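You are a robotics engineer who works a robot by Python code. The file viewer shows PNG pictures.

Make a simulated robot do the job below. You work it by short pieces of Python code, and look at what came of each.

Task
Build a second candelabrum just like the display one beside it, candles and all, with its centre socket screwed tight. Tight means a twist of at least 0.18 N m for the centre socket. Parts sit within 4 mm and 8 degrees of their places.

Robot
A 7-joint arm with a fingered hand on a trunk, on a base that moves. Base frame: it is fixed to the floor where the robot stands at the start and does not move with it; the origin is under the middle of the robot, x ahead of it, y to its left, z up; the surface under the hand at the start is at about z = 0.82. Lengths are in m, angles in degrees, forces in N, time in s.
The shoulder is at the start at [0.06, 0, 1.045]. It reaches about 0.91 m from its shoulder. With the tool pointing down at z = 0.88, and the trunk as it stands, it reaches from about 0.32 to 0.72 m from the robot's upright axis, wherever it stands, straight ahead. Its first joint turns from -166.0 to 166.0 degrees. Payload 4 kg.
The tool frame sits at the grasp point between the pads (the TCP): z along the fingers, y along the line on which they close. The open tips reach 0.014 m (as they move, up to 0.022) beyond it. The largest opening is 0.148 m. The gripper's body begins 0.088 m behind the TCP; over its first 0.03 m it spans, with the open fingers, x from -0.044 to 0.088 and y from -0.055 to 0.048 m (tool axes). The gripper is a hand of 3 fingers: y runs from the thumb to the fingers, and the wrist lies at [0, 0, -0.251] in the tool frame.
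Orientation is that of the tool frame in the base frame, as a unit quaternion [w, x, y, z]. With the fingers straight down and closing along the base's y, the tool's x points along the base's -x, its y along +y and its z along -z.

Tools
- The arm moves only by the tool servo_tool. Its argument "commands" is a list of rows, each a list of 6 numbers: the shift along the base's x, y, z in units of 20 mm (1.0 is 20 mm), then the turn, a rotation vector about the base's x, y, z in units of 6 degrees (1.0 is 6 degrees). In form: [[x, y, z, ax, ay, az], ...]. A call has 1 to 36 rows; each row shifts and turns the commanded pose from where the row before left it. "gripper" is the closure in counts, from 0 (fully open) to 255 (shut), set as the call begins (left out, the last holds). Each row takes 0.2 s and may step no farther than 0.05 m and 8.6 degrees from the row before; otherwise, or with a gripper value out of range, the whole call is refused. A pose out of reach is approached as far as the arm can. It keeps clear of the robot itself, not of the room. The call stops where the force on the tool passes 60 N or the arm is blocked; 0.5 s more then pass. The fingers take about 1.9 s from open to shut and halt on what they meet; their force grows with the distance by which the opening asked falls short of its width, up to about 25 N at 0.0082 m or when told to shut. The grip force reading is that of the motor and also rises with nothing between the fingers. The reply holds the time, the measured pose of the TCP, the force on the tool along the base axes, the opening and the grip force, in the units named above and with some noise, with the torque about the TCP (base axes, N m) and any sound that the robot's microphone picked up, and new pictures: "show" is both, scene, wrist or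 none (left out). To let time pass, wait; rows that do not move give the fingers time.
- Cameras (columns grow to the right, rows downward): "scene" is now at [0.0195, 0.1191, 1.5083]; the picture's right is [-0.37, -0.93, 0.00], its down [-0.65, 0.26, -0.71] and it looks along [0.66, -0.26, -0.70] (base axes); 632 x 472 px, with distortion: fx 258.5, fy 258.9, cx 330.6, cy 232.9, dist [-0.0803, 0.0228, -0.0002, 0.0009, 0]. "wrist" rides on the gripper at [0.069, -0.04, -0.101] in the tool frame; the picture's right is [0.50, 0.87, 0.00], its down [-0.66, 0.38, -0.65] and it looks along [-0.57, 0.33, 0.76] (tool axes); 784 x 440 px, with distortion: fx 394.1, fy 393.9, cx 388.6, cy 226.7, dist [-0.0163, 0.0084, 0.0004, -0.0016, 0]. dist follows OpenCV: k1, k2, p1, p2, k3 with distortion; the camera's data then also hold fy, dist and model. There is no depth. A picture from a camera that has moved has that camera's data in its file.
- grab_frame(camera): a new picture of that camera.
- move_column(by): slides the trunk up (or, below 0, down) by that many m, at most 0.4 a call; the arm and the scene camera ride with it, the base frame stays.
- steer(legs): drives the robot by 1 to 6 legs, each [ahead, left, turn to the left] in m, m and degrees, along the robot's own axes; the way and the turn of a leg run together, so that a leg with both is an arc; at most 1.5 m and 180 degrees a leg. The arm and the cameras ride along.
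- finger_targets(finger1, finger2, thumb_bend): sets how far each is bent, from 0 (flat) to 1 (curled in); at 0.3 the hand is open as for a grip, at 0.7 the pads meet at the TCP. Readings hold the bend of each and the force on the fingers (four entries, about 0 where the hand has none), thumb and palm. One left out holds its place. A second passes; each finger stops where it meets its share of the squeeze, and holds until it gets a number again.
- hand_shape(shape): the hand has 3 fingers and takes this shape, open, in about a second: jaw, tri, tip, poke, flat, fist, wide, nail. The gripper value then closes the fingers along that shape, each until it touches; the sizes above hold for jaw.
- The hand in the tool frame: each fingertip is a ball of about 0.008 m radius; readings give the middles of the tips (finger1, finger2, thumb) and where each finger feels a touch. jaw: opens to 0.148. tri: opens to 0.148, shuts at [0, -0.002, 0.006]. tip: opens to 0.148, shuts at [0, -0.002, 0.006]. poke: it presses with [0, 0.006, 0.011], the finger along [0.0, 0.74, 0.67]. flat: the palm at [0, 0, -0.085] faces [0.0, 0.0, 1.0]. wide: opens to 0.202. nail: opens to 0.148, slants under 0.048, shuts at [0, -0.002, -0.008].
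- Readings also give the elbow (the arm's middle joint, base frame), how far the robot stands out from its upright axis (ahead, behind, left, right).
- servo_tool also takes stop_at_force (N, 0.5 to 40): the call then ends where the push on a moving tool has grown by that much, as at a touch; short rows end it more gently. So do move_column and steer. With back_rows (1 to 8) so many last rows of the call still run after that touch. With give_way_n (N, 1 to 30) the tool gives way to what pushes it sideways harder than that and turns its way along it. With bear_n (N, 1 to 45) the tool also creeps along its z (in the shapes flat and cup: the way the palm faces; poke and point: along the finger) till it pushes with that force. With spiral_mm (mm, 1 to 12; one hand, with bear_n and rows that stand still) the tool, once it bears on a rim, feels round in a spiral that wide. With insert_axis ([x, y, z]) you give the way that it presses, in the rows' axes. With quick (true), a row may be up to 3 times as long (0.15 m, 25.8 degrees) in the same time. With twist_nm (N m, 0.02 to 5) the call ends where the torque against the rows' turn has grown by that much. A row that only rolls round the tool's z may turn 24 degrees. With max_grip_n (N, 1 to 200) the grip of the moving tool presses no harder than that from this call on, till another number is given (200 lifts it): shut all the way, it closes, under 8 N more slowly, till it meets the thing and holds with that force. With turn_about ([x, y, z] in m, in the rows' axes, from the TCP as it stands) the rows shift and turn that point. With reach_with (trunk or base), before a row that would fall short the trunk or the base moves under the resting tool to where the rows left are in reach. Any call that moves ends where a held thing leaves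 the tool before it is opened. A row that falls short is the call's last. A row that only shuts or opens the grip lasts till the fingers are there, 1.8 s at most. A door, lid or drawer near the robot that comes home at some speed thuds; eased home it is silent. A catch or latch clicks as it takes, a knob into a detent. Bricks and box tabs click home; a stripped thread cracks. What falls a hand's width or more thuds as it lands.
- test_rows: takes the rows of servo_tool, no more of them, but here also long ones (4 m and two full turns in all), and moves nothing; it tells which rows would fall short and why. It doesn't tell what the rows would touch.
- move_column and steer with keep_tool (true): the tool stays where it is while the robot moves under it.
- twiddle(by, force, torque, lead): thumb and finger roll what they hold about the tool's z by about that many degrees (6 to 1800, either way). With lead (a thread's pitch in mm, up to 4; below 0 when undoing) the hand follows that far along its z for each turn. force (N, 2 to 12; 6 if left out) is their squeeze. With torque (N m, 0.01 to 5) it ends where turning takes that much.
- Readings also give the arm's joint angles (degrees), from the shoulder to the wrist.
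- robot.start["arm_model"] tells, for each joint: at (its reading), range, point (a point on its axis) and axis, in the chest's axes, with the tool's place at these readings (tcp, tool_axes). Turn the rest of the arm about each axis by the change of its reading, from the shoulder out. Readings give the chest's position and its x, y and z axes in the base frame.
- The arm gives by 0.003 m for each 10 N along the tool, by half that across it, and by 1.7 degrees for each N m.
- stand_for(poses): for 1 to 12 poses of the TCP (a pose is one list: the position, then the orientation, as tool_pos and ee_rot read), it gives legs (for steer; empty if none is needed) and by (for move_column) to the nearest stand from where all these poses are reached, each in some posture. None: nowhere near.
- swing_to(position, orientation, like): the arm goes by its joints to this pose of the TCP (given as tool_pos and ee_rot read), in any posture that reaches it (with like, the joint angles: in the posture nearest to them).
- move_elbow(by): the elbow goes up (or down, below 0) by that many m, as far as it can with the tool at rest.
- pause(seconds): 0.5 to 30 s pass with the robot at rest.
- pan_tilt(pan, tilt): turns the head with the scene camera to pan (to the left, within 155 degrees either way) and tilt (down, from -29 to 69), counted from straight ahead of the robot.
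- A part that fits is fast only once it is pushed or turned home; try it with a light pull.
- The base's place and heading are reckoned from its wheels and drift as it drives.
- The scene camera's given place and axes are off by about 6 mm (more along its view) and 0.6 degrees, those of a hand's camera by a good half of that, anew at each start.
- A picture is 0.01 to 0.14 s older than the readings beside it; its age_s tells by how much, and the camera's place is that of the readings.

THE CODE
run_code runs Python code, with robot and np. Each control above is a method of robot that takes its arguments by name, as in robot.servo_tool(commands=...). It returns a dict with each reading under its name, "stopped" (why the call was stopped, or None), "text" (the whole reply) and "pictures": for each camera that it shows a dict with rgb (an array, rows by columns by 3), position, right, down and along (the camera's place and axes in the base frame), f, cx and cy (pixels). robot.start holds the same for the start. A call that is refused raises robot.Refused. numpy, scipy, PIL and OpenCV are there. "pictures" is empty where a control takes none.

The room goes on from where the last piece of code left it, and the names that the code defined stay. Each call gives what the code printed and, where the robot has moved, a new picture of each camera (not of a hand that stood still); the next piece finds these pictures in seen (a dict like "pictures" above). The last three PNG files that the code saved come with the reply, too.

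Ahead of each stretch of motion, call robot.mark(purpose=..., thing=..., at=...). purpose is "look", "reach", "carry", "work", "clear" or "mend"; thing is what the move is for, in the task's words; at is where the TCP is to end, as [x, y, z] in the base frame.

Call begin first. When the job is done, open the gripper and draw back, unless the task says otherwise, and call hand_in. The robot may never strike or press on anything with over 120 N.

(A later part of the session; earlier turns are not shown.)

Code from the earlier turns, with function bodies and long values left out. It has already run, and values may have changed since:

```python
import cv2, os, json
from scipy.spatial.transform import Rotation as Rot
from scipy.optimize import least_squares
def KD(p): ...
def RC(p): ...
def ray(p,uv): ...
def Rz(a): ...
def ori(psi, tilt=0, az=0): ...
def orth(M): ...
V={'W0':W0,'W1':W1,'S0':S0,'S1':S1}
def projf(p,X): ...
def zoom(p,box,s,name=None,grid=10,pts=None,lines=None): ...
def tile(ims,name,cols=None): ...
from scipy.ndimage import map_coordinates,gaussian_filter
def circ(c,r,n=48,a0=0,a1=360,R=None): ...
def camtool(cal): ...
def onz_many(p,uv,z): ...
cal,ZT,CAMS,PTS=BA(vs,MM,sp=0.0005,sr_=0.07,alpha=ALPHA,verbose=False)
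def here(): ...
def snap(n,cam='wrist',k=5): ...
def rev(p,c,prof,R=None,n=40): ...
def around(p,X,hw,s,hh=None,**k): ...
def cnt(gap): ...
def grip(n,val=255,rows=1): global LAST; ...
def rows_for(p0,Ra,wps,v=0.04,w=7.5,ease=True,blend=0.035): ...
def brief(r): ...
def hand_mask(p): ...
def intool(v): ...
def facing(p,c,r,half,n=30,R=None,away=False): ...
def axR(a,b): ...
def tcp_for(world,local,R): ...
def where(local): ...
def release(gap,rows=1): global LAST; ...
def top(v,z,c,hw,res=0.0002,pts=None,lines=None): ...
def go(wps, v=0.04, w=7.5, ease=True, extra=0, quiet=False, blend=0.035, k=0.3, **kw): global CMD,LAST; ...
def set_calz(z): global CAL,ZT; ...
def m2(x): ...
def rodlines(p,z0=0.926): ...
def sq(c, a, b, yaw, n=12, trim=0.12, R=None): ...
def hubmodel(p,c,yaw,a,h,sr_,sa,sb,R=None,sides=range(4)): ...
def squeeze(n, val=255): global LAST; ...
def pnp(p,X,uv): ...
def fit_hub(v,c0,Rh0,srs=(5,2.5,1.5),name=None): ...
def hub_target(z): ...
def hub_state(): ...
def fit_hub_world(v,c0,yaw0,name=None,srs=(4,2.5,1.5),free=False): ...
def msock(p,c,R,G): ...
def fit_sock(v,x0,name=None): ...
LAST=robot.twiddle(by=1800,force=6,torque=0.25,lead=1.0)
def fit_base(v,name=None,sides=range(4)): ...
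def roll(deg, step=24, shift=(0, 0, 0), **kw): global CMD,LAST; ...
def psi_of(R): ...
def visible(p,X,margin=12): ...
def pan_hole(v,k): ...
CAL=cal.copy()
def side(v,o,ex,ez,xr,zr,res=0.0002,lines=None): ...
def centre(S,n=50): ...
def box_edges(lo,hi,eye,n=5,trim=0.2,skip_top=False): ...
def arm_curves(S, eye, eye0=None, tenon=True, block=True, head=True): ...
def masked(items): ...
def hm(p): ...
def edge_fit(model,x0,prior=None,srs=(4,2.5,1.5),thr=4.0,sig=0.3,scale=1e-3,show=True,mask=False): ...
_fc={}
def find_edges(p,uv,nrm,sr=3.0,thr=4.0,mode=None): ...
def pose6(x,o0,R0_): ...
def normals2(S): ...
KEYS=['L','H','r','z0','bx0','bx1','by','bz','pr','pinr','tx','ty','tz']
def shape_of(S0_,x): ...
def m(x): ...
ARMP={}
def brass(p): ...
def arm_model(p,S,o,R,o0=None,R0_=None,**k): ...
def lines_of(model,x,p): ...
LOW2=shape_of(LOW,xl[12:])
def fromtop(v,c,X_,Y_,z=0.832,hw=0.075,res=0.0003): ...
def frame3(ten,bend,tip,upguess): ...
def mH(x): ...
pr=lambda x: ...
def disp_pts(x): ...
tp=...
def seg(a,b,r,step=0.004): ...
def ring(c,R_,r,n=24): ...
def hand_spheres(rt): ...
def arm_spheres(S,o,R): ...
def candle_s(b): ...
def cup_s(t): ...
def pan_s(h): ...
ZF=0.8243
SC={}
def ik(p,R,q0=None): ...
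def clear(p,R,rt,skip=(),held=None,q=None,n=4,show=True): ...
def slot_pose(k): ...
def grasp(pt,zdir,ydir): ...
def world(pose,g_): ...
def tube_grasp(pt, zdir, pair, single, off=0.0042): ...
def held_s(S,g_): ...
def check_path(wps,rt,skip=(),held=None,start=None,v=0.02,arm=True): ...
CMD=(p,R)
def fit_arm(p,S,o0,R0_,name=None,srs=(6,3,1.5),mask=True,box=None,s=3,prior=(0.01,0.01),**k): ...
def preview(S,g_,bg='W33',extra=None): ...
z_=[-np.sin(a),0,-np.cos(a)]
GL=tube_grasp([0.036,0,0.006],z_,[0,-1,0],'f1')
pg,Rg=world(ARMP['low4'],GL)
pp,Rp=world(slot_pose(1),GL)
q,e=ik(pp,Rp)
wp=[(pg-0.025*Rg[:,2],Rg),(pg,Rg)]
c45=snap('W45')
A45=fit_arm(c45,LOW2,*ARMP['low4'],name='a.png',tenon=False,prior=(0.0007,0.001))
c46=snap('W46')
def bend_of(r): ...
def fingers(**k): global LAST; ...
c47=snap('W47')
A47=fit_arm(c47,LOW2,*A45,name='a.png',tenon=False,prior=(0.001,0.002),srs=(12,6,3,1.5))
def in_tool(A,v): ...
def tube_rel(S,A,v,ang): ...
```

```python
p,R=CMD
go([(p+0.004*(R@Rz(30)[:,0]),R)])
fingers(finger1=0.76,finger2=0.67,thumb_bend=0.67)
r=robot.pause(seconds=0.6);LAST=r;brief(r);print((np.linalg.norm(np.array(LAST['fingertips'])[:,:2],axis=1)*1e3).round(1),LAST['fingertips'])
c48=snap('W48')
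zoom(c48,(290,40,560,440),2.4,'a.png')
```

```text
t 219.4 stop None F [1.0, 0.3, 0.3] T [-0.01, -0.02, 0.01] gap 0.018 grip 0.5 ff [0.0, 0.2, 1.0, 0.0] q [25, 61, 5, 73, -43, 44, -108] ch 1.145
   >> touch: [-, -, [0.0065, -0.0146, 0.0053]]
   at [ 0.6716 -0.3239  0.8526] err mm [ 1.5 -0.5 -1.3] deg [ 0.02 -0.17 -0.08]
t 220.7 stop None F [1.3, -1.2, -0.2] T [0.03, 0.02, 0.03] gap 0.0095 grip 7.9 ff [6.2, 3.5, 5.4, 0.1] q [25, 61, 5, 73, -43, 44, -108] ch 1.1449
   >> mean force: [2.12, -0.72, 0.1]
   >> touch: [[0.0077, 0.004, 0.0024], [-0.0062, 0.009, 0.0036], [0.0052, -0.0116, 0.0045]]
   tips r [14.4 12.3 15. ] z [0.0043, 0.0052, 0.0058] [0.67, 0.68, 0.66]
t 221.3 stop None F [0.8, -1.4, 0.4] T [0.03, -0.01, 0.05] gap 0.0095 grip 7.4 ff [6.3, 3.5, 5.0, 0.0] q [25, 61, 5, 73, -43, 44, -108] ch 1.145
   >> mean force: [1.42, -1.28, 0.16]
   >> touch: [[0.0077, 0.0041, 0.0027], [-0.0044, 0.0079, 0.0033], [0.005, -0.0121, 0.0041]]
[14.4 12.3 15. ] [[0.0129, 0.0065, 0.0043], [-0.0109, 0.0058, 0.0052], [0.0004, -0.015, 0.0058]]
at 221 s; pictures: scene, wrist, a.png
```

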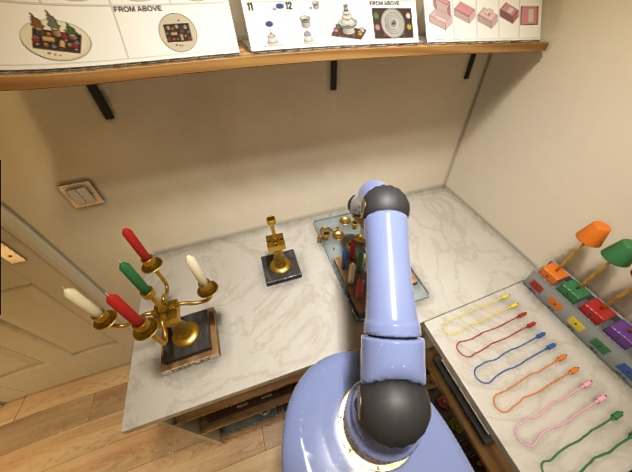

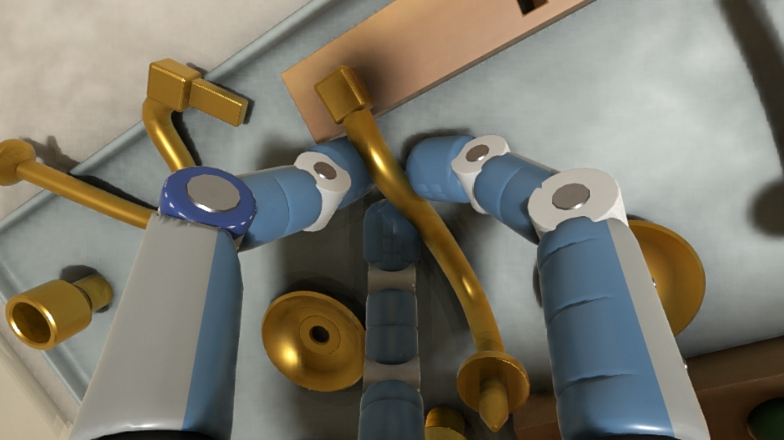

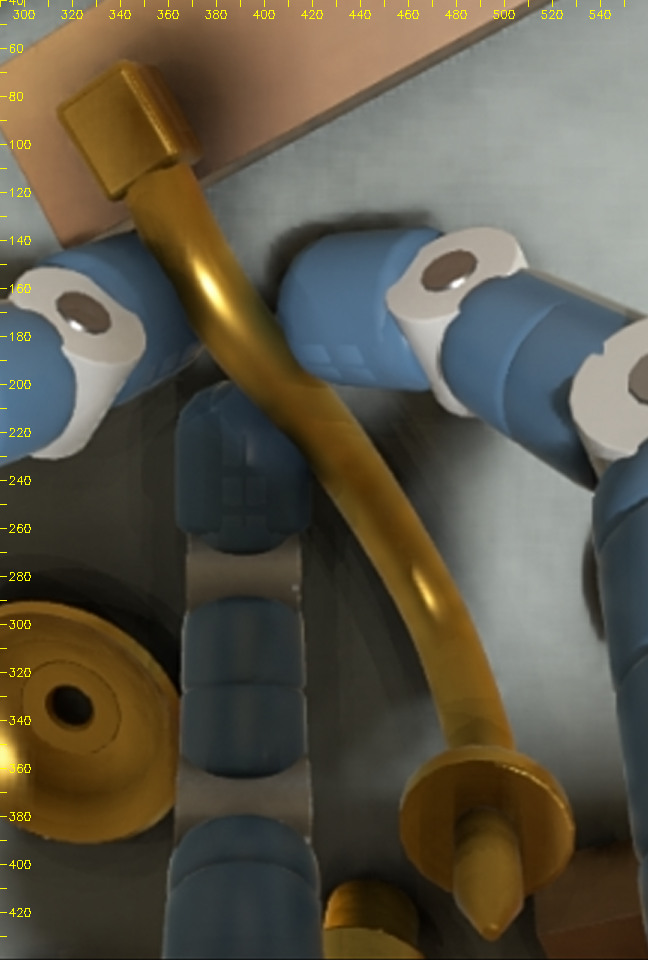

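```python
LAST=robot.servo_tool(commands=[[0.]*6],max_grip_n=200)
fingers(finger1=0.78)
robot.mark(purpose="carry",thing="low arm",at=[float(x) for x in pp])
p,R=CMD
go([(p+[0,0,0.03],R)],v=0.006,ease=False,stop_at_force=8)
c49=snap('W49');print(LAST['fingertips'])
zoom(c49,(290,40,560,440),2.4,'a.png')
```

```text
t 223.2 stop None F [-0.1, 0.7, -1.0] T [0.02, 0.0, -0.01] gap 0.0019 grip 1.0 ff [1.0, 0.0, 0.2, 0.0] q [25, 61, 5, 73, -43, 44, -108] ch 1.145
   >> mean force: [0.87, -0.88, -0.16]
   >> touch: [[-0.0046, -0.0008, -0.0076], -, -]
   tips r [ 1.8 14.6 13.7] z [-0.0048, 0.0058, 0.0058] [0.77, 0.67, 0.67]
t 224.9 stop None F [-0.4, 0.6, -0.4] T [-0.06, 0.02, 0.02] gap 0.007 grip 0.5 ff [0.6, 0.1, 0.0, 0.1] q [25, 57, 6, 74, -42, 46, -110] ch 1.145
   >> touch: [[0.0016, -0.0022, -0.0192], -, -]
   at [ 0.6704 -0.3229  0.882 ] err mm [-0.2  0.6 -1.5] deg [ 0.08 -0.07 -0.08]
[[-0.01, -0.006, -0.0123], [-0.0128, 0.0071, 0.0058], [0.0007, -0.0137, 0.0058]]
at 225 s; pictures: scene, wrist, a.png
```

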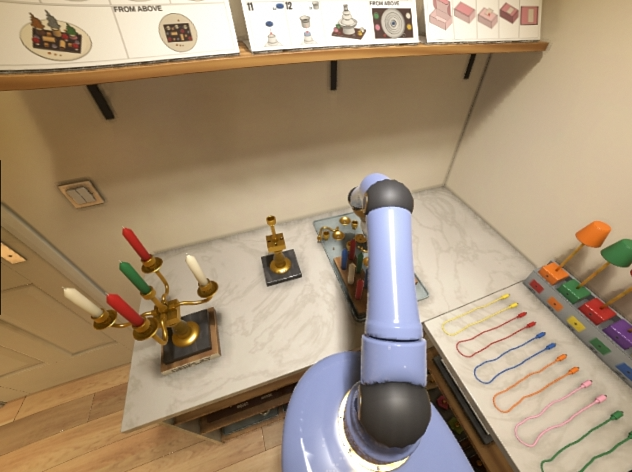

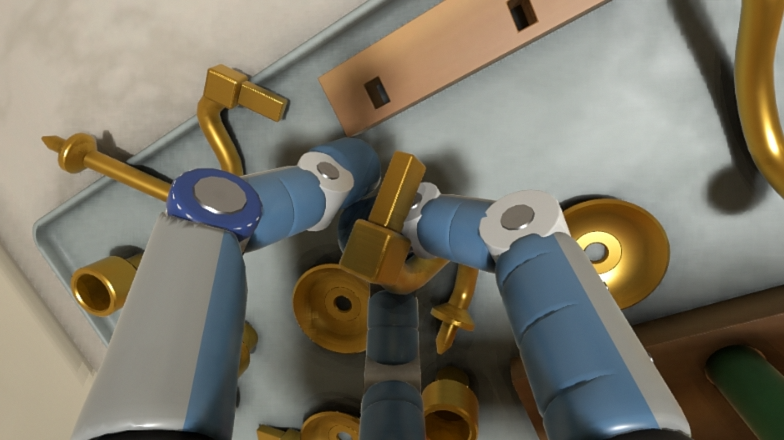

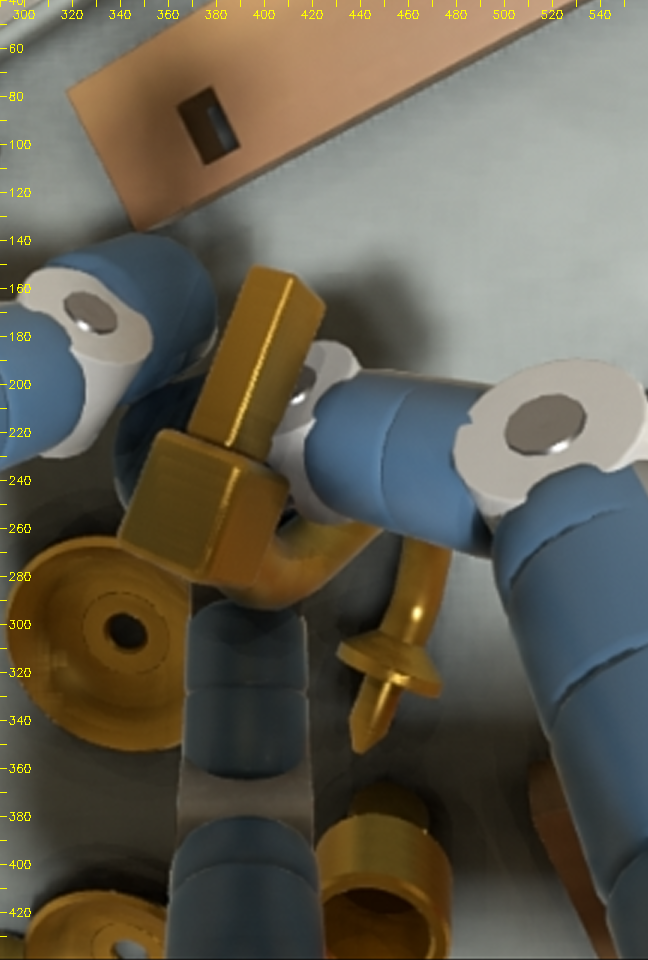

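```python
S=LOW2;tz=0.0198
Xm=[[S['bx0'],-S['by'],0],[S['bx0'],S['by'],0],[S['bx0'],S['by'],S['bz']],[S['bx0'],-S['by'],S['bz']],[S['bx1'],S['by'],0],[-.0049,-.0029,-tz],[-.0049,.0029,-tz],[.0049,.0029,-tz],[S['L'],0,S['H']+0.018],[S['L'],0,S['H']-0.0015]]
um=[(357,219),(391,229),(375,281),(339,264),(410,240),(395,151),(412,154),(426,167),(440,353),(452,317)]
def pnp(p,X,uv):
    K,D=KD(p);X=np.array(X,float);uv=np.array(uv,float);ok,rv,tv=cv2.solvePnP(X,uv,K,D,flags=cv2.SOLVEPNP_SQPNP)
    rv,tv=cv2.solvePnPRefineLM(X,uv,K,D,rv,tv);Rc=RC(p).T;o,R=p['position']+Rc@tv.ravel(),Rc@cv2.Rodrigues(rv)[0]
    print('  pnp res',np.abs(projf(p,o+X@R.T)-uv).max(1).round(1));return o,R
A49=pnp(c49,Xm,um);print(*A49)
LOW2['tz']=tz;LOW2['tx']=0.0049;LOW2['ty']=0.0029
zoom(c49,(290,120,560,400),3,'a.png',lines=[projf(c49,it[1]) for it in arm_model(c49,LOW2,*A49)])
import matplotlib;matplotlib.use('Agg');import matplotlib.pyplot as plt
def plot3(name,items,c,hw=0.09,views=((0,2),(1,2),(1,0))):
    fig,ax=plt.subplots(1,len(views),figsize=(5*len(views),5))
    for a_,(i,j) in zip(ax,views):
        for s,col in items:
            for x in s:
                if np.abs(x[:3]-c).max()<hw*1.3: a_.add_patch(plt.Circle((x[i],x[j]),x[3],color=col,alpha=.35,lw=0))
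        a_.set_xlim(c[i]-hw,c[i]+hw);a_.set_ylim(c[j]-hw,c[j]+hw);a_.set_aspect(1);a_.set_xlabel('xyz'[i]);a_.set_ylabel('xyz'[j]);a_.grid(alpha=.3)
        if j==2: a_.axhline(ZF,color='k')
        if (i,j)==(1,0): a_.invert_xaxis()
    plt.tight_layout();plt.savefig(name,dpi=90);plt.close()
p,R=here();tp=np.array(LAST['fingertips']);hs=hand_spheres([0.008,0.0146,0.0137])
f1=np.r_[seg(tp[0],Rz(30)@[0.011,0,-0.0165],0.009),seg(Rz(30)@[0.011,0,-0.0165],Rz(30)@[0.037,0,-0.041],0.011),seg(Rz(30)@[0.037,0,-0.041],Rz(30)@[0.035,0,-0.09],0.012)]
W=lambda s:np.c_[p+s[:,:3]@R.T,s[:,3]]
sa=arm_spheres(LOW2,*A49);print('lowest',(sa[:,2]-sa[:,3]).min(),sa[(sa[:,2]-sa[:,3]).argmin()])
plot3('b.png',[(W(f1),'r'),(W(hs['f2']),'g'),(W(hs['th']),'b'),(sa,'orange')]+[(SC[k],'gray') for k in ('rack','pan3','pan4','cup4','highR','low2')],np.array([0.67,-0.31,0.89]))
```

```text
pnp res [2.  1.8 1.9 1.3 2.  1.6 1.2 0.9 1.1 1. ]
[ 0.6678 -0.3208  0.9081] [[ 0.0303 -0.7341  0.6784]
 [ 0.5193  0.5915  0.6169]
 [-0.8541  0.3336  0.3991]]
Traceback (most recent call last):
  File "code83", line 12, in <module>
    import matplotlib;matplotlib.use('Agg');import matplotlib.pyplot as plt
    ^^^^^^^^^^^^^^^^^
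ModuleNotFoundError: No module named 'matplotlib'
at 225 s; pictures: a.png
```

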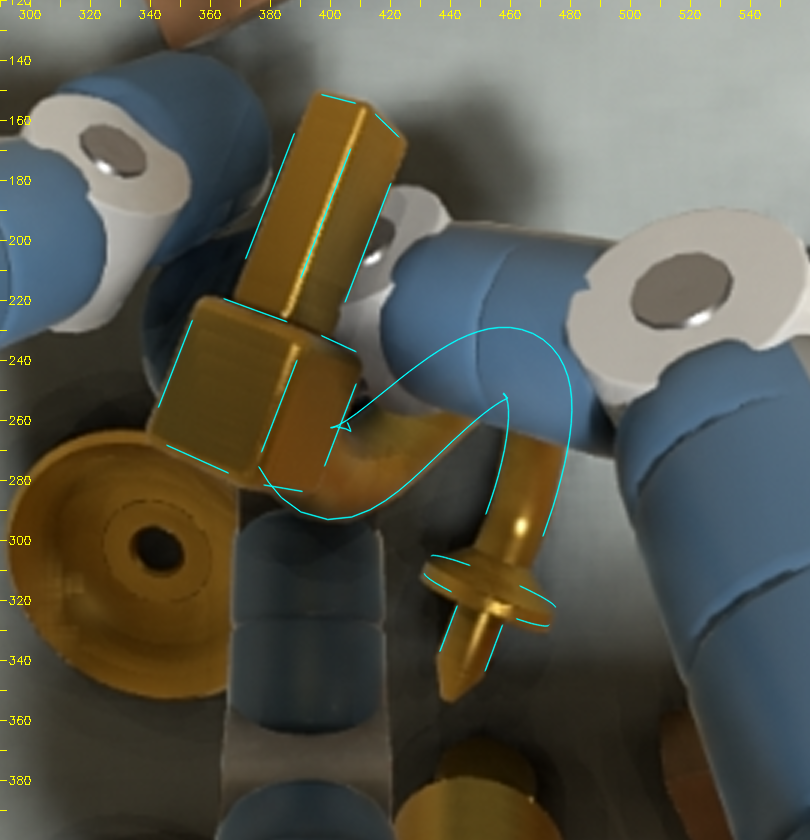

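```python
COL={'r':(220,40,40),'g':(40,160,40),'b':(40,80,220),'orange':(230,150,0),'gray':(130,130,130)}
def plot3(name,items,c,hw=0.09,views=((0,2),(1,2),(1,0)),N=480):
    ims=[]
    for (i,j) in views:
        im=np.full((N,N,3),255,np.uint8);sc=N/(2*hw);sg=-1 if (i,j)==(1,0) else 1
        px=lambda x:(int(N/2+sg*(x[i]-c[i])*sc),int(N/2-(x[j]-c[j])*sc))
        for a_ in np.arange(np.ceil((c[i]-hw)*50),(c[i]+hw)*50):
            x=np.array(c,float);x[i]=a_/50;u=px(x)[0];cv2.line(im,(u,0),(u,N),(230,230,230));cv2.putText(im,'%d'%(a_*2),(u-10,N-4),0,0.35,(0,0,0))
        for a_ in np.arange(np.ceil((c[j]-hw)*50),(c[j]+hw)*50):
            x=np.array(c,float);x[j]=a_/50;v=px(x)[1];cv2.line(im,(0,v),(N,v),(230,230,230));cv2.putText(im,'%d'%(a_*2),(2,v+4),0,0.35,(0,0,0))
        for s,col in items:
            ov=im.copy()
            for x in s:
                if np.abs(x[:3]-c).max()<hw*1.3: cv2.circle(ov,px(x),max(1,int(x[3]*sc)),COL[col],-1)
            im=cv2.addWeighted(im,0.5,ov,0.5,0)
        if j==2: x=np.array(c,float);x[2]=ZF;cv2.line(im,(0,px(x)[1]),(N,px(x)[1]),(0,0,0))
        cv2.putText(im,'xyz'[i]+'/'+'xyz'[j],(N-40,14),0,0.5,(0,0,0));ims.append(im)
    tile(ims,name)
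p,R=here();tp=np.array(LAST['fingertips']);hs=hand_spheres([0.008,0.0146,0.0137])
ct=camtool(CAL)
def disc(uv,th,sg,off):
    o,d=ray(ct,uv);n=Rz(th)@[0,sg,0];X_=o+d*(off-o@n)/(d@n);return X_-n*off
dj=disc((414,198),30,-1,0.0105);kn=disc((517,217),30,-1,0.0125);print(Rz(-30)@tp[0],Rz(-30)@dj,Rz(-30)@kn)
f1=np.r_[seg(tp[0],dj,0.0085),seg(dj,kn,0.0095),seg(kn,Rz(30)@[0.035,0,-0.09],0.011)]
W=lambda s:np.c_[p+s[:,:3]@R.T,s[:,3]]
sa=arm_spheres(LOW2,*A49);print('lowest',(sa[:,2]-sa[:,3]).min(),sa[(sa[:,2]-sa[:,3]).argmin()])
plot3('a.png',[(SC[k],'gray') for k in ('rack','pan3','pan4','cup4','highR','low2')]+[(W(f1),'r'),(W(hs['f2']),'g'),(W(hs['th']),'b'),(sa,'orange')],np.array([0.68,-0.30,0.885]),0.08)
T_=lambda s:np.c_[((s[:,:3]-p)@R)@Rz(30)*[1,-1,-1]+[0,0,1],s[:,3]]
plot3('b.png',[(T_(W(f1)),'r'),(T_(W(hs['f2'])),'g'),(T_(W(hs['th'])),'b'),(T_(sa),'orange')],np.array([0,0,1.0]),0.07)
```

```text
[-0.0117 -0.0002 -0.0123] [ 0.0126 -0.     -0.0189] [ 0.0359 -0.     -0.043 ]
lowest 0.8210240825028916 [ 0.675  -0.2653  0.8256  0.0046]
at 225 s; pictures: a.png, b.png
```

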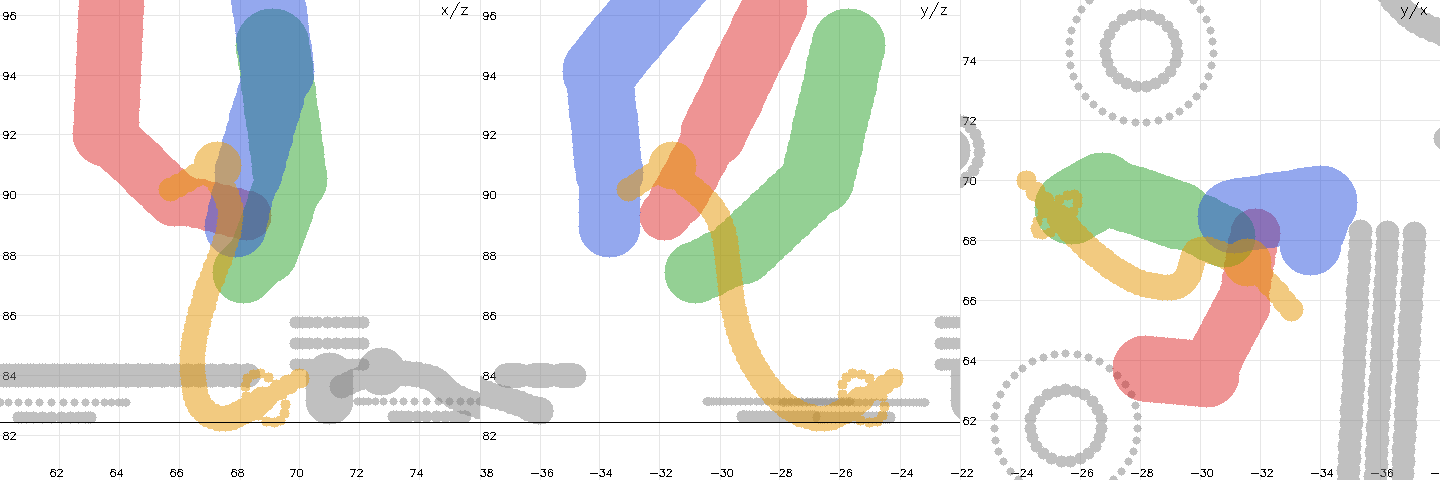

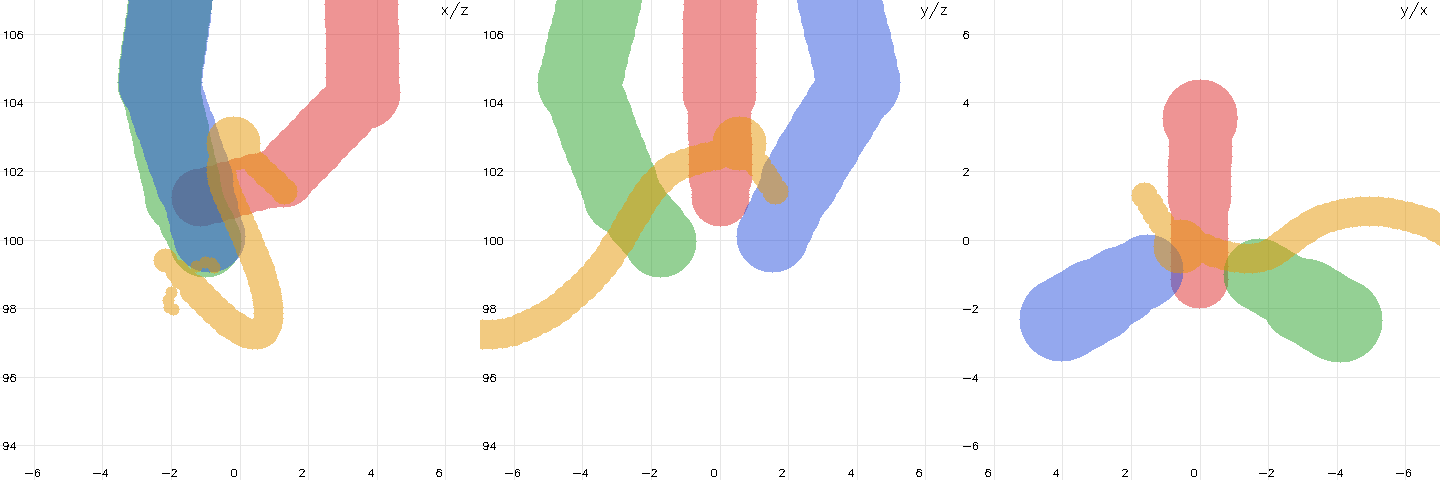

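```python
robot.mark(purpose="mend",thing="low arm",at=[0.655,-0.343,0.863])
Fp=Rz(30)@np.array([-0.002,0,-0.015]);p,R=CMD;print(p+R@Fp)
R1=ori(27,6,0)
tgt=np.array([0.656,-0.343,0.8785])-R1@Fp
print(tgt);clear(tgt,R1,[0.008,0.0146,0.0137],skip=('low4',),n=4)
Rm=Rot.from_rotvec(0.5*Rot.from_matrix(R1@R.T).as_rotvec()).as_matrix()@R
go([(np.array([0.664,-0.332,0.888])-Rm@Fp,Rm),(tgt,R1)],v=0.004,w=2.5,blend=0.005,stop_at_force=4)
c50=snap('W50');zoom(c50,(260,80,600,440),2.6,'a.png')
```

```text
[ 0.6728 -0.3169  0.8966]
[ 0.6556 -0.3429  0.8634]
   reach 0.592  thtip/rack 5.5 f1tip/rack 6.3 f1/rack 9.4 th/rack 11.1
t 227.8 stop None F [-0.3, 1.3, -0.2] T [-0.02, -0.03, -0.01] gap 0.0069 grip 0.3 ff [0.3, 0.2, 0.0, 0.1] q [49, 63, 25, 66, -25, 50, -138] ch 1.145
   at [ 0.6554 -0.344   0.8629] err mm [-0.2 -1.1 -0.5] deg [ 0.02 -0.27 -0.22]
at 228 s; pictures: scene, wrist, a.png
```

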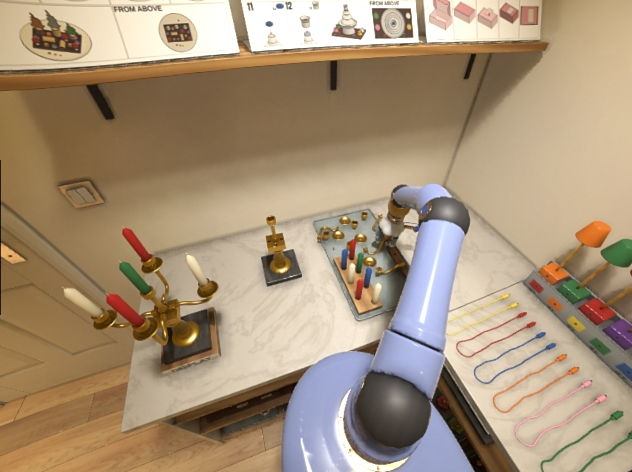

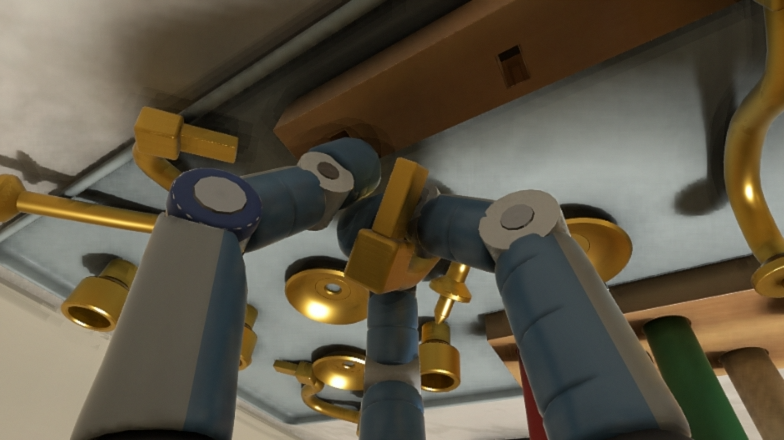

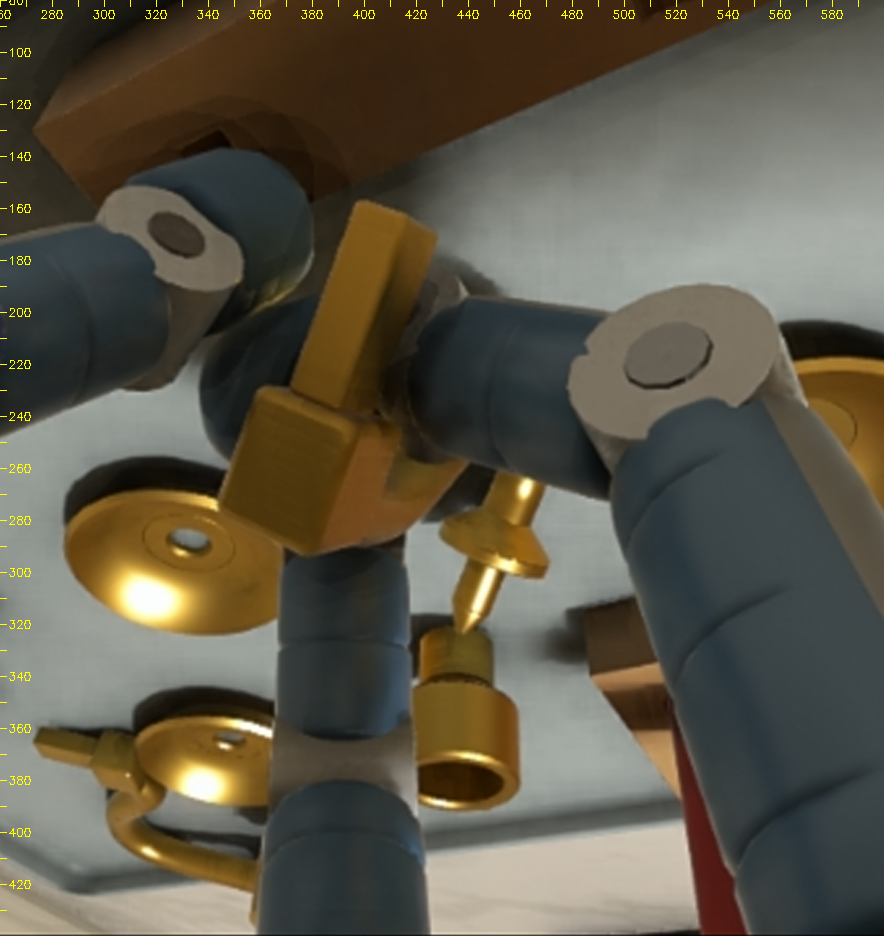

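```python
z2=lambda X,Y:(260+X/2.6,80+Y/2.6)
um=[z2(258,386),z2(352,425),z2(308,552),z2(219,503),z2(398,428),z2(359,201),z2(408,220),z2(437,232),z2(467,632),z2(494,542)]
A50=pnp(c50,Xm,um);print(*A50)
p,R=here();sa=arm_spheres(LOW2,*A50);print('lowest',(sa[:,2]-sa[:,3]).min(),sa[(sa[:,2]-sa[:,3]).argmin()])
W=lambda s:np.c_[p+s[:,:3]@R.T,s[:,3]]
plot3('a.png',[(SC[k],'gray') for k in ('rack','pan3','pan4','cup4','highR','low2','rim')]+[(W(f1),'r'),(W(hs['f2']),'g'),(W(hs['th']),'b'),(sa,'orange')],np.array([0.67,-0.315,0.875]),0.08)
```

```text
pnp res [1.9 1.3 0.7 1.4 2.1 2.  0.9 2.2 1.9 1.6]
[ 0.649  -0.3523  0.889 ] [[ 0.0741 -0.7572  0.6489]
 [ 0.7533  0.4689  0.4612]
 [-0.6535  0.4547  0.6051]]
lowest 0.8217513951415256 [ 0.655  -0.2819  0.8264  0.0046]
at 228 s; pictures: a.png
```

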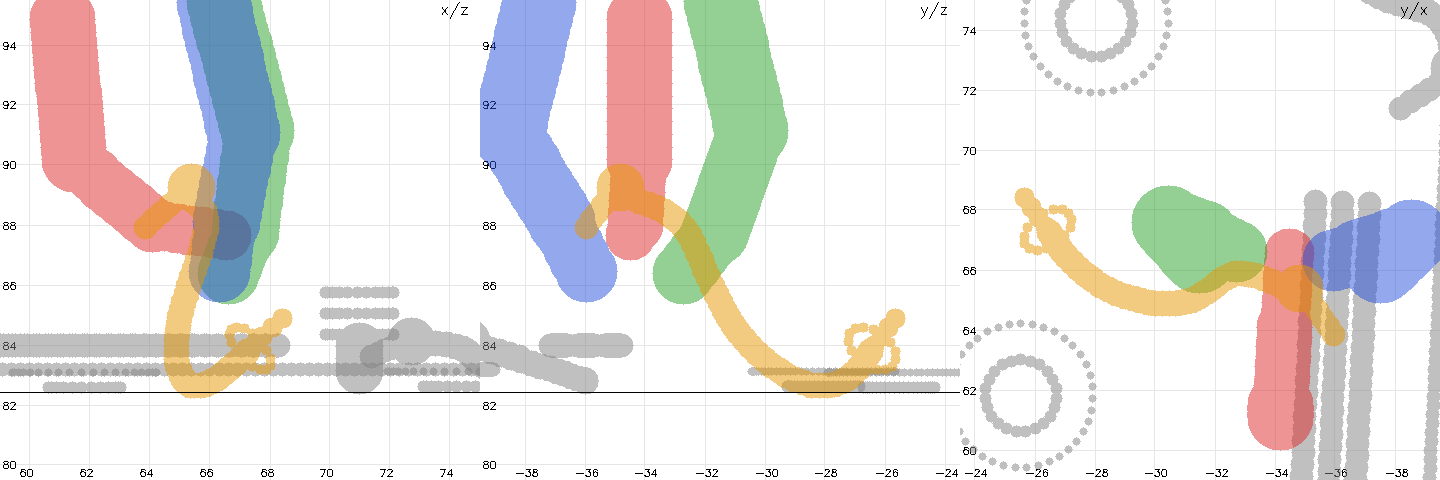

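```python
fingers(finger1=0.74);c51=snap('W51')
fingers(finger1=0.69);c52=snap('W52')
tile([zoom(c,(260,80,600,400),2) for c in (c51,c52)],'a.png')
```

```text
t 229.1 stop None F [0.5, 0.2, -0.3] T [0.0, -0.03, -0.02] gap 0.0005 grip 0.1 ff [0.1, 0.0, 0.0, 0.0] q [49, 63, 25, 66, -25, 50, -138] ch 1.145
   >> mean force: [-0.17, -0.1, -0.42]
   tips r [ 1.8 14.6 13.7] z [0.001, 0.0058, 0.0058] [0.74, 0.67, 0.67]
t 230.4 stop None F [-0.4, 0.7, 0.0] T [0.02, -0.02, 0.01] gap 0.0076 grip 0.8 ff [0.8, 0.1, 0.3, 0.0] q [49, 63, 25, 66, -25, 50, -138] ch 1.145
   >> mean force: [-0.08, -0.07, -0.01]
   >> touch: [[0.0052, 0.0033, 0.0111], -, [0.005, -0.0091, 0.0099]]
   tips r [11.3 14.6 13.7] z [0.0054, 0.0058, 0.0058] [0.68, 0.67, 0.67]
at 230 s; pictures: scene, wrist, a.png
```

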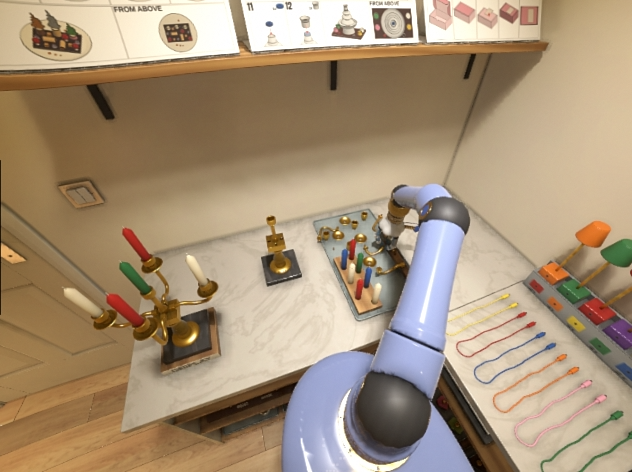

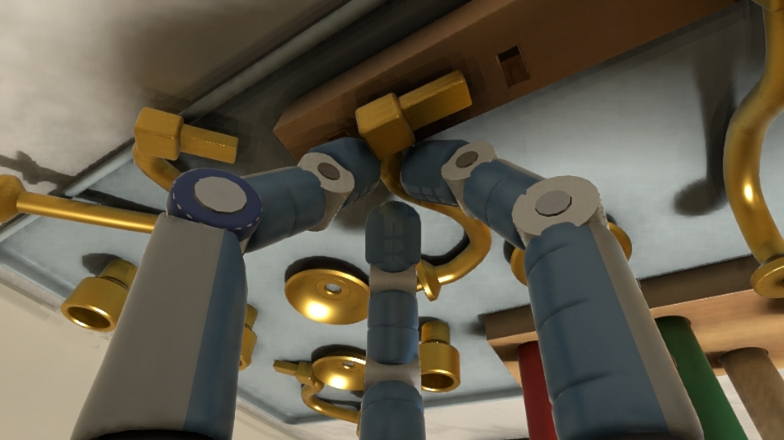

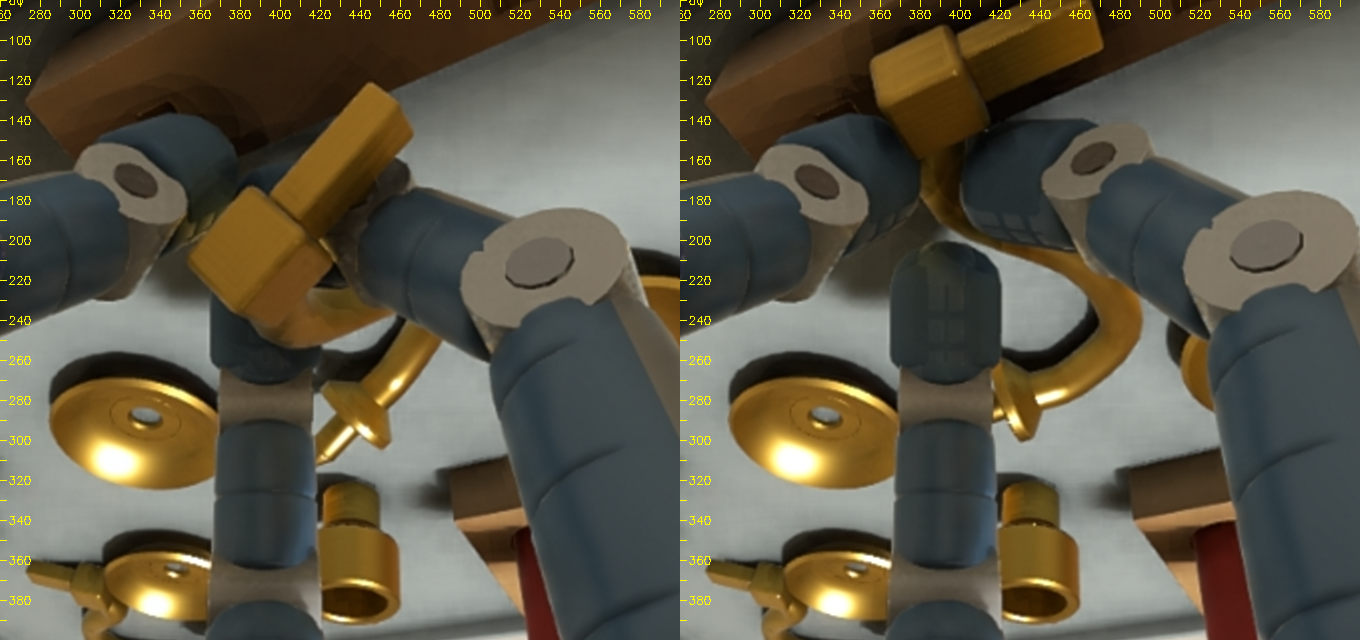

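```python
release(0.05)
p,R=CMD
go([(p+[0,0.004,0.02],R),(np.array([0.655,-0.335,0.905]),ori(0))],v=0.015,blend=0.008)
c53=snap('W53');zoom(c53,(240,20,620,380),2.6,'a.png')
```

```text
released: gap 0.0504 F [0.5, 0.8, 0.4]
t 233.0 stop None F [0.3, 0.6, 0.2] T [0.0, -0.01, 0.01] gap 0.0504 grip 0.1 ff [0.0, 0.0, 0.0, 0.0] q [43, 61, 19, 60, -19, 61, -113] ch 1.145
   at [ 0.6548 -0.3341  0.9047] err mm [-0.2  0.9 -0.3] deg [0.07 0.03 0.31]
at 233 s; pictures: scene, wrist, a.png
```

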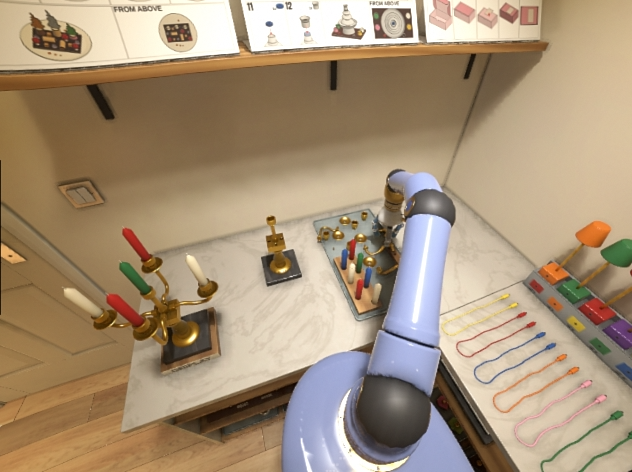

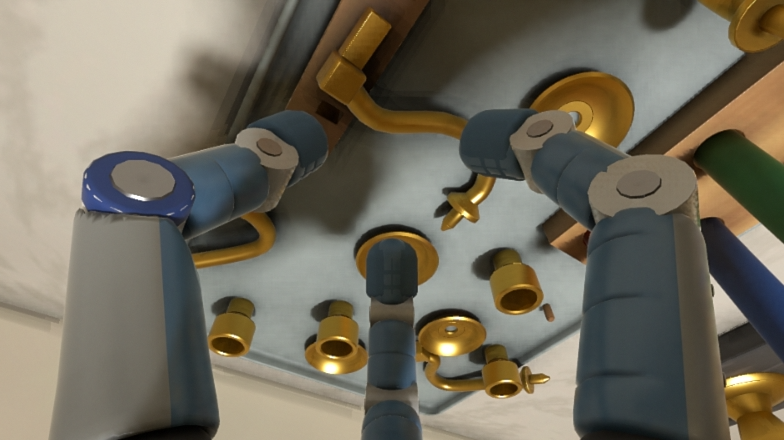

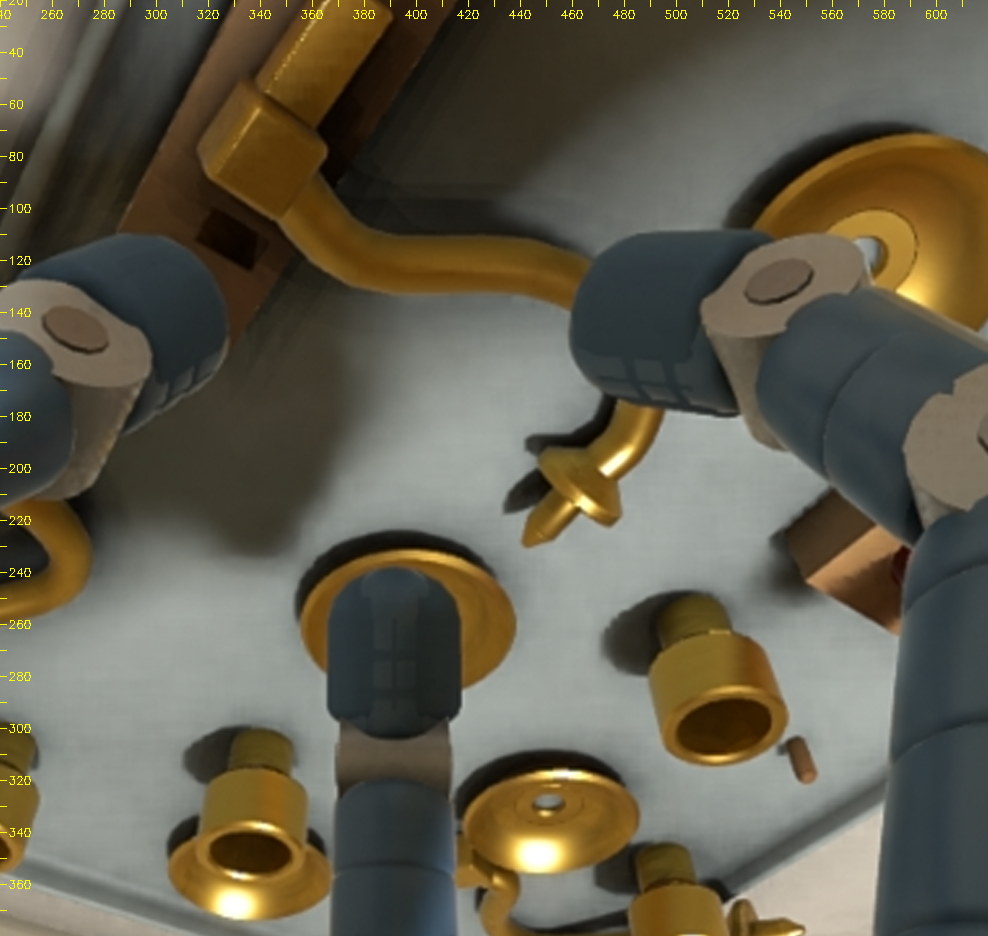

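```python
def find_edges(p,uv,nrm,sr=3.0,thr=4.0,mode=None):
    from scipy.ndimage import spline_filter
    k_=id(p['rgb'])
    if k_ not in _fc: _fc[k_]=(p['rgb'],[spline_filter(p['rgb'][...,c].astype(np.float32),3,output=np.float32) for c in range(3)])
    im=_fc[k_][1];ts=np.arange(-sr-1,sr+1.01,0.25);tg=np.c_[-nrm[:,1],nrm[:,0]];prof=0
    for k in (-0.7,0,0.7):
        P_=uv[:,None]+ts[None,:,None]*nrm[:,None]+k*tg[:,None]
        prof=prof+np.stack([map_coordinates(im[c],[P_[...,1],P_[...,0]],order=3,mode='nearest',prefilter=False) for c in range(3)],-1)/3
    d=(prof[:,4:]-prof[:,:-4]);tt=ts[2:-2]
    gm=np.linalg.norm(d,axis=2) if mode is None else np.maximum(-d@np.array(mode,float),0)
    gm=gm*np.exp(-0.5*(tt/(1.5*sr))**2)
    k=gm.argmax(1);ok=(k>0)&(k<len(tt)-1)&(gm.max(1)>thr);k=np.clip(k,1,len(tt)-2);i=np.arange(len(k))
    a,b,c=gm[i,k-1],gm[i,k],gm[i,k+1];off=tt[k]+np.clip(0.25*0.5*(a-c)/np.minimum(a-2*b+c,-1e-6),-.25,.25)
    ok&=(uv[:,0]>2)&(uv[:,0]<p['rgb'].shape[1]-3)&(uv[:,1]>2)&(uv[:,1]<p['rgb'].shape[0]-3)
    return uv+off[:,None]*nrm,ok
BR=(1,0.3,-1.6)
def finger_occl(p,Lw):
    # points hidden behind the finger capsules
    if p.get('tips') is None or 'hand' not in p: return np.zeros(len(Lw),bool)
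    s=p['hand'];d=Lw-p['position'];L=np.linalg.norm(d,axis=1);d=d/L[:,None];c=s[:,:3]-p['position'];t=d@c.T
    return ((((c*c).sum(1)[None]-t*t)<(s[:,3]+0.0008)**2)&(t<L[:,None]+0.001)).any(1)
def with_hand(v,tool=False):
    p=dict(intool(v) if tool else CAMS[v]);tp=np.array(V[v]['tips']);p['tips']=V[v]['tips'];h=hand_spheres(np.linalg.norm(tp[:,:2],axis=1))
    s=np.concatenate([h[k] for k in ('f1','f2','th','f1tip','f2tip','thtip')]);s[-3:,3]=0.0095
    if not tool:
        Rt=orth(RC(p).T)@RC(camtool(CAL));t=p['position']-Rt@camtool(CAL)['position'];s=np.c_[t+s[:,:3]@Rt.T,s[:,3]]
    p['hand']=s;return p
def edge_fit(model,x0,prior=None,srs=(4,2.5,1.5),thr=4.0,sig=0.3,scale=1e-3,show=True,mask=False):
    x=np.array(x0,float)
    for sr in srs:
        E=[]
        for it in model(x):
            p,Lw=it[:2];uv=projf(p,Lw);t=np.gradient(uv,axis=0);t/=np.linalg.norm(t,axis=1)[:,None]+1e-12;n=np.c_[t[:,1],-t[:,0]];mode=None
            if len(it)>2 and it[2] is not None:
                n=n*np.sign(((uv-projf(p,it[2]))*n).sum(1)+1e-9)[:,None];mode=it[3] if len(it)>3 else BR
            e,ok=find_edges(p,uv,n,sr,thr,mode);ok&=~finger_occl(p,Lw);E.append((e,ok,n))
        def f(x):
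            r=np.concatenate([(((projf(it[0],it[1])-e)*n).sum(1))[ok]/sig for it,(e,ok,n) in zip(model(x),E)])
            c=max(1.5,sr*0.6);r=np.sign(r)*c*np.sqrt(np.log1p((r/c)**2))
            return np.concatenate([r,prior(x)]) if prior else r
        s=least_squares(f,x,x_scale=scale,max_nfev=20);x=s.x
    sd=np.sqrt(np.diag(np.linalg.pinv(s.jac.T@s.jac)));edge_fit.sd=sd;edge_fit.med=float(np.median(np.abs(s.fun))*sig);edge_fit.E=E
    if show: print('  fit n',len(s.fun),'med px',round(edge_fit.med,2),'x',x,'sd*1e3',(sd*1e3).round(2))
    return x
def box_edges(lo,hi,eye,eye0,n=6,trim=0.2,skip_top=False,rad=0.0,tmax=None):
    out=[];lo=np.array(lo);hi=np.array(hi);t=np.linspace(trim,1-trim,n)
    for ax in range(3):
        b,c=[i for i in range(3) if i!=ax]
        for sb in (0,1):
            for sc in (0,1):
                fb=(eye0[b]>hi[b]) if sb else (eye0[b]<lo[b]);fc=(eye0[c]>hi[c]) if sc else (eye0[c]<lo[c])
                if fb==fc: continue      # silhouette edges only
                if skip_top and ((b==2 and sb) or (c==2 and sc)): continue
                P_=np.zeros((n,3));P_[:,ax]=lo[ax]+t*(hi[ax]-lo[ax]);P_[:,b]=(lo+rad,hi-rad)[sb][b];P_[:,c]=(lo+rad,hi-rad)[sc][c]
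                nn=np.cross(np.eye(3)[ax],P_.mean(0)-eye);nn/=np.linalg.norm(nn);nn*=np.sign(nn[b]*(2*sb-1)+nn[c]*(2*sc-1))
                out.append((P_+rad*nn,P_-0.002*nn))
    return out
def arm_curves(S,eye,eye0=None,tenon=True,block=True,head=True):
    eye0=eye if eye0 is None else eye0
    c,t=centre(S);n=np.cross(t,c-eye);n/=np.linalg.norm(n,axis=1)[:,None];sl=slice(2,-4);out=[((c+S['r']*n)[sl],c[sl]),((c-S['r']*n)[sl],c[sl])]
    if block: out+=box_edges([S['bx0'],-S['by'],0],[S['bx1'],S['by'],S['bz']],eye,eye0,rad=0.001)
    if tenon: out+=box_edges([-S['tx'],-S['ty'],-S['tz']],[S['tx'],S['ty'],0],eye,eye0,skip_top=True,rad=0.0005,n=8,trim=0.15)
    if head:
        pc=np.array([S['L'],0,S['H']]);a=np.degrees(np.arctan2(eye[1],eye[0]-S['L']));up=eye0[2]>S['H'];lo=np.array([0,0,0.003])
        for cc,a0,a1 in ((pc-lo*(not up),205,270),(pc-lo*(not up),90,155),(pc-lo*up,30,85),(pc-lo*up,-85,-30)): out.append((circ(cc,S['pr'],10,a+a0,a+a1),circ(cc-lo*0,S['pr']*0.5,10,a+a0,a+a1)))
        for sg in (-1,1):
            d=np.array([-np.sin(np.radians(a)),np.cos(np.radians(a)),0])*sg;ax=pc+np.linspace(0.004,0.011,6)[:,None]*[0,0,1];out.append((ax+d*S['pinr'],ax))
    return out
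def arm_model(p,S,o,R,o0=None,R0_=None,**k):
    eye=R.T@(p['position']-o);eye0=None if o0 is None else R0_.T@(p['position']-o0)
    return [(p,o+l@R.T,o+i@R.T) for l,i in arm_curves(S,eye,eye0,**k)]
def lines_of(model,x,p): return [projf(it[0],it[1]) for it in model(x) if it[0]['rgb'] is p['rgb']]
z2=lambda X,Y:(240+X/2.6,20+Y/2.6);S=LOW2
A53=pnp(c53,[[S['bx0'],S['by'],0],[S['bx0'],S['by'],S['bz']],[S['bx1'],S['by'],S['bz']],[S['bx1'],S['by'],0],[-.0049,.0029,-tz],[S['L'],0,S['H']+0.018],[S['L'],0,S['H']-0.0015],[0.0412,0,0.0035]],[z2(245,85),z2(197,150),z2(277,220),z2(325,160),(369,11),z2(527,547),z2(581,486),z2(500,266)])
print(*A53)
vsA=[('W45',A45,False),('W49',A49,True),('W50',A50,True),('W53',A53,True),('W52',A53,True)]
PH={v:with_hand(v) for v in ('W45','W49','W50','W53','W52','W44','W21','W25','W4','W3','W30','W31','W14')}
LOW=dict(LOW2,r=0.0045,pinr=0.0036)
def m(x):
    S=shape_of(LOW,x[42:]);out=[]
    for i,(v,A,tn) in enumerate(vsA): out+=arm_model(PH[v],S,*pose6(x[6*i:6*i+6],*A),*A,tenon=tn)
    for v in ('W44','W21','W25','W30','W31','W4'): out+=arm_model(PH[v],S,*pose6(x[30:36],*ARMP['low4']),*ARMP['low4'],tenon=False)
    for v in ('W4','W3','W21','W14'): out+=arm_model(PH[v],S,*pose6(x[36:42],*ARMP['low2']),*ARMP['low2'],tenon=False)
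    return out
wk=np.array([2,2,.5,1,.5,.5,.5,.5,.5,.5,.3,.3,1]+[2]*6)*1e-3
pr=lambda x:np.r_[x[:3]/0.0005,x[3:6]/0.002,x[6:30]/0.004,x[30:33]/0.0003,x[33:36]/0.002,x[36:39]/0.0003,x[39:42]/0.002,x[42:]/wk]
xl=edge_fit(m,np.zeros(42+len(KEYS)+6),prior=pr,show=False,sig=0.4,srs=(6,3.5,2,1.5),thr=6);print(edge_fit.med)
LOW2=shape_of(LOW,xl[42:]);print({k:np.round(v,4).tolist() for k,v in LOW2.items()})
A53=pose6(xl[18:24],*A53);print(*A53);ARMP['low2']=pose6(xl[36:42],*ARMP['low2']);print(*ARMP['low2'])
tile([zoom(PH[v],b,2.2,lines=lines_of(m,xl,PH[v]),grid=0) for v,b in (('W45',(310,50,540,440)),('W49',(300,100,530,400)),('W53',(300,0,530,260)))],'a.png')
```

```text
pnp res [ 2.8  3.4  3.1  3.2  4.7  4.2  6.3 10.4]
[ 0.6351 -0.3639  0.8596] [[ 0.1864  0.1919  0.9636]
 [ 0.9755  0.0805 -0.2047]
 [-0.1169  0.9781 -0.1721]]
0.15975777665028482
{'r': 0.0046, 'bx0': -0.0058, 'bx1': 0.0074, 'by': 0.0058, 'bz': 0.0134, 'tx': 0.0051, 'ty': 0.0027, 'tz': 0.0204, 'pr': 0.0107, 'pinr': 0.0035, 'z0': 0.0086, 'L': 0.1, 'H': 0.0284, 'cp': [[0.022, 0.0124], [0.0406, 0.0041], [0.0609, -0.0054], [0.0776, -0.0064], [0.091, -0.0017], [0.0991, 0.0085]]}
[ 0.6404 -0.3626  0.85  ] [[ 0.1718 -0.1382  0.9754]
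 [ 0.9641  0.2269 -0.1377]
 [-0.2023  0.9641  0.1722]]
[ 0.5473 -0.3551  0.8446] [[ 0.0487 -0.9988  0.0044]
 [ 0.9976  0.0489  0.0487]
 [-0.0489  0.002   0.9988]]
at 233 s; pictures: a.png
```

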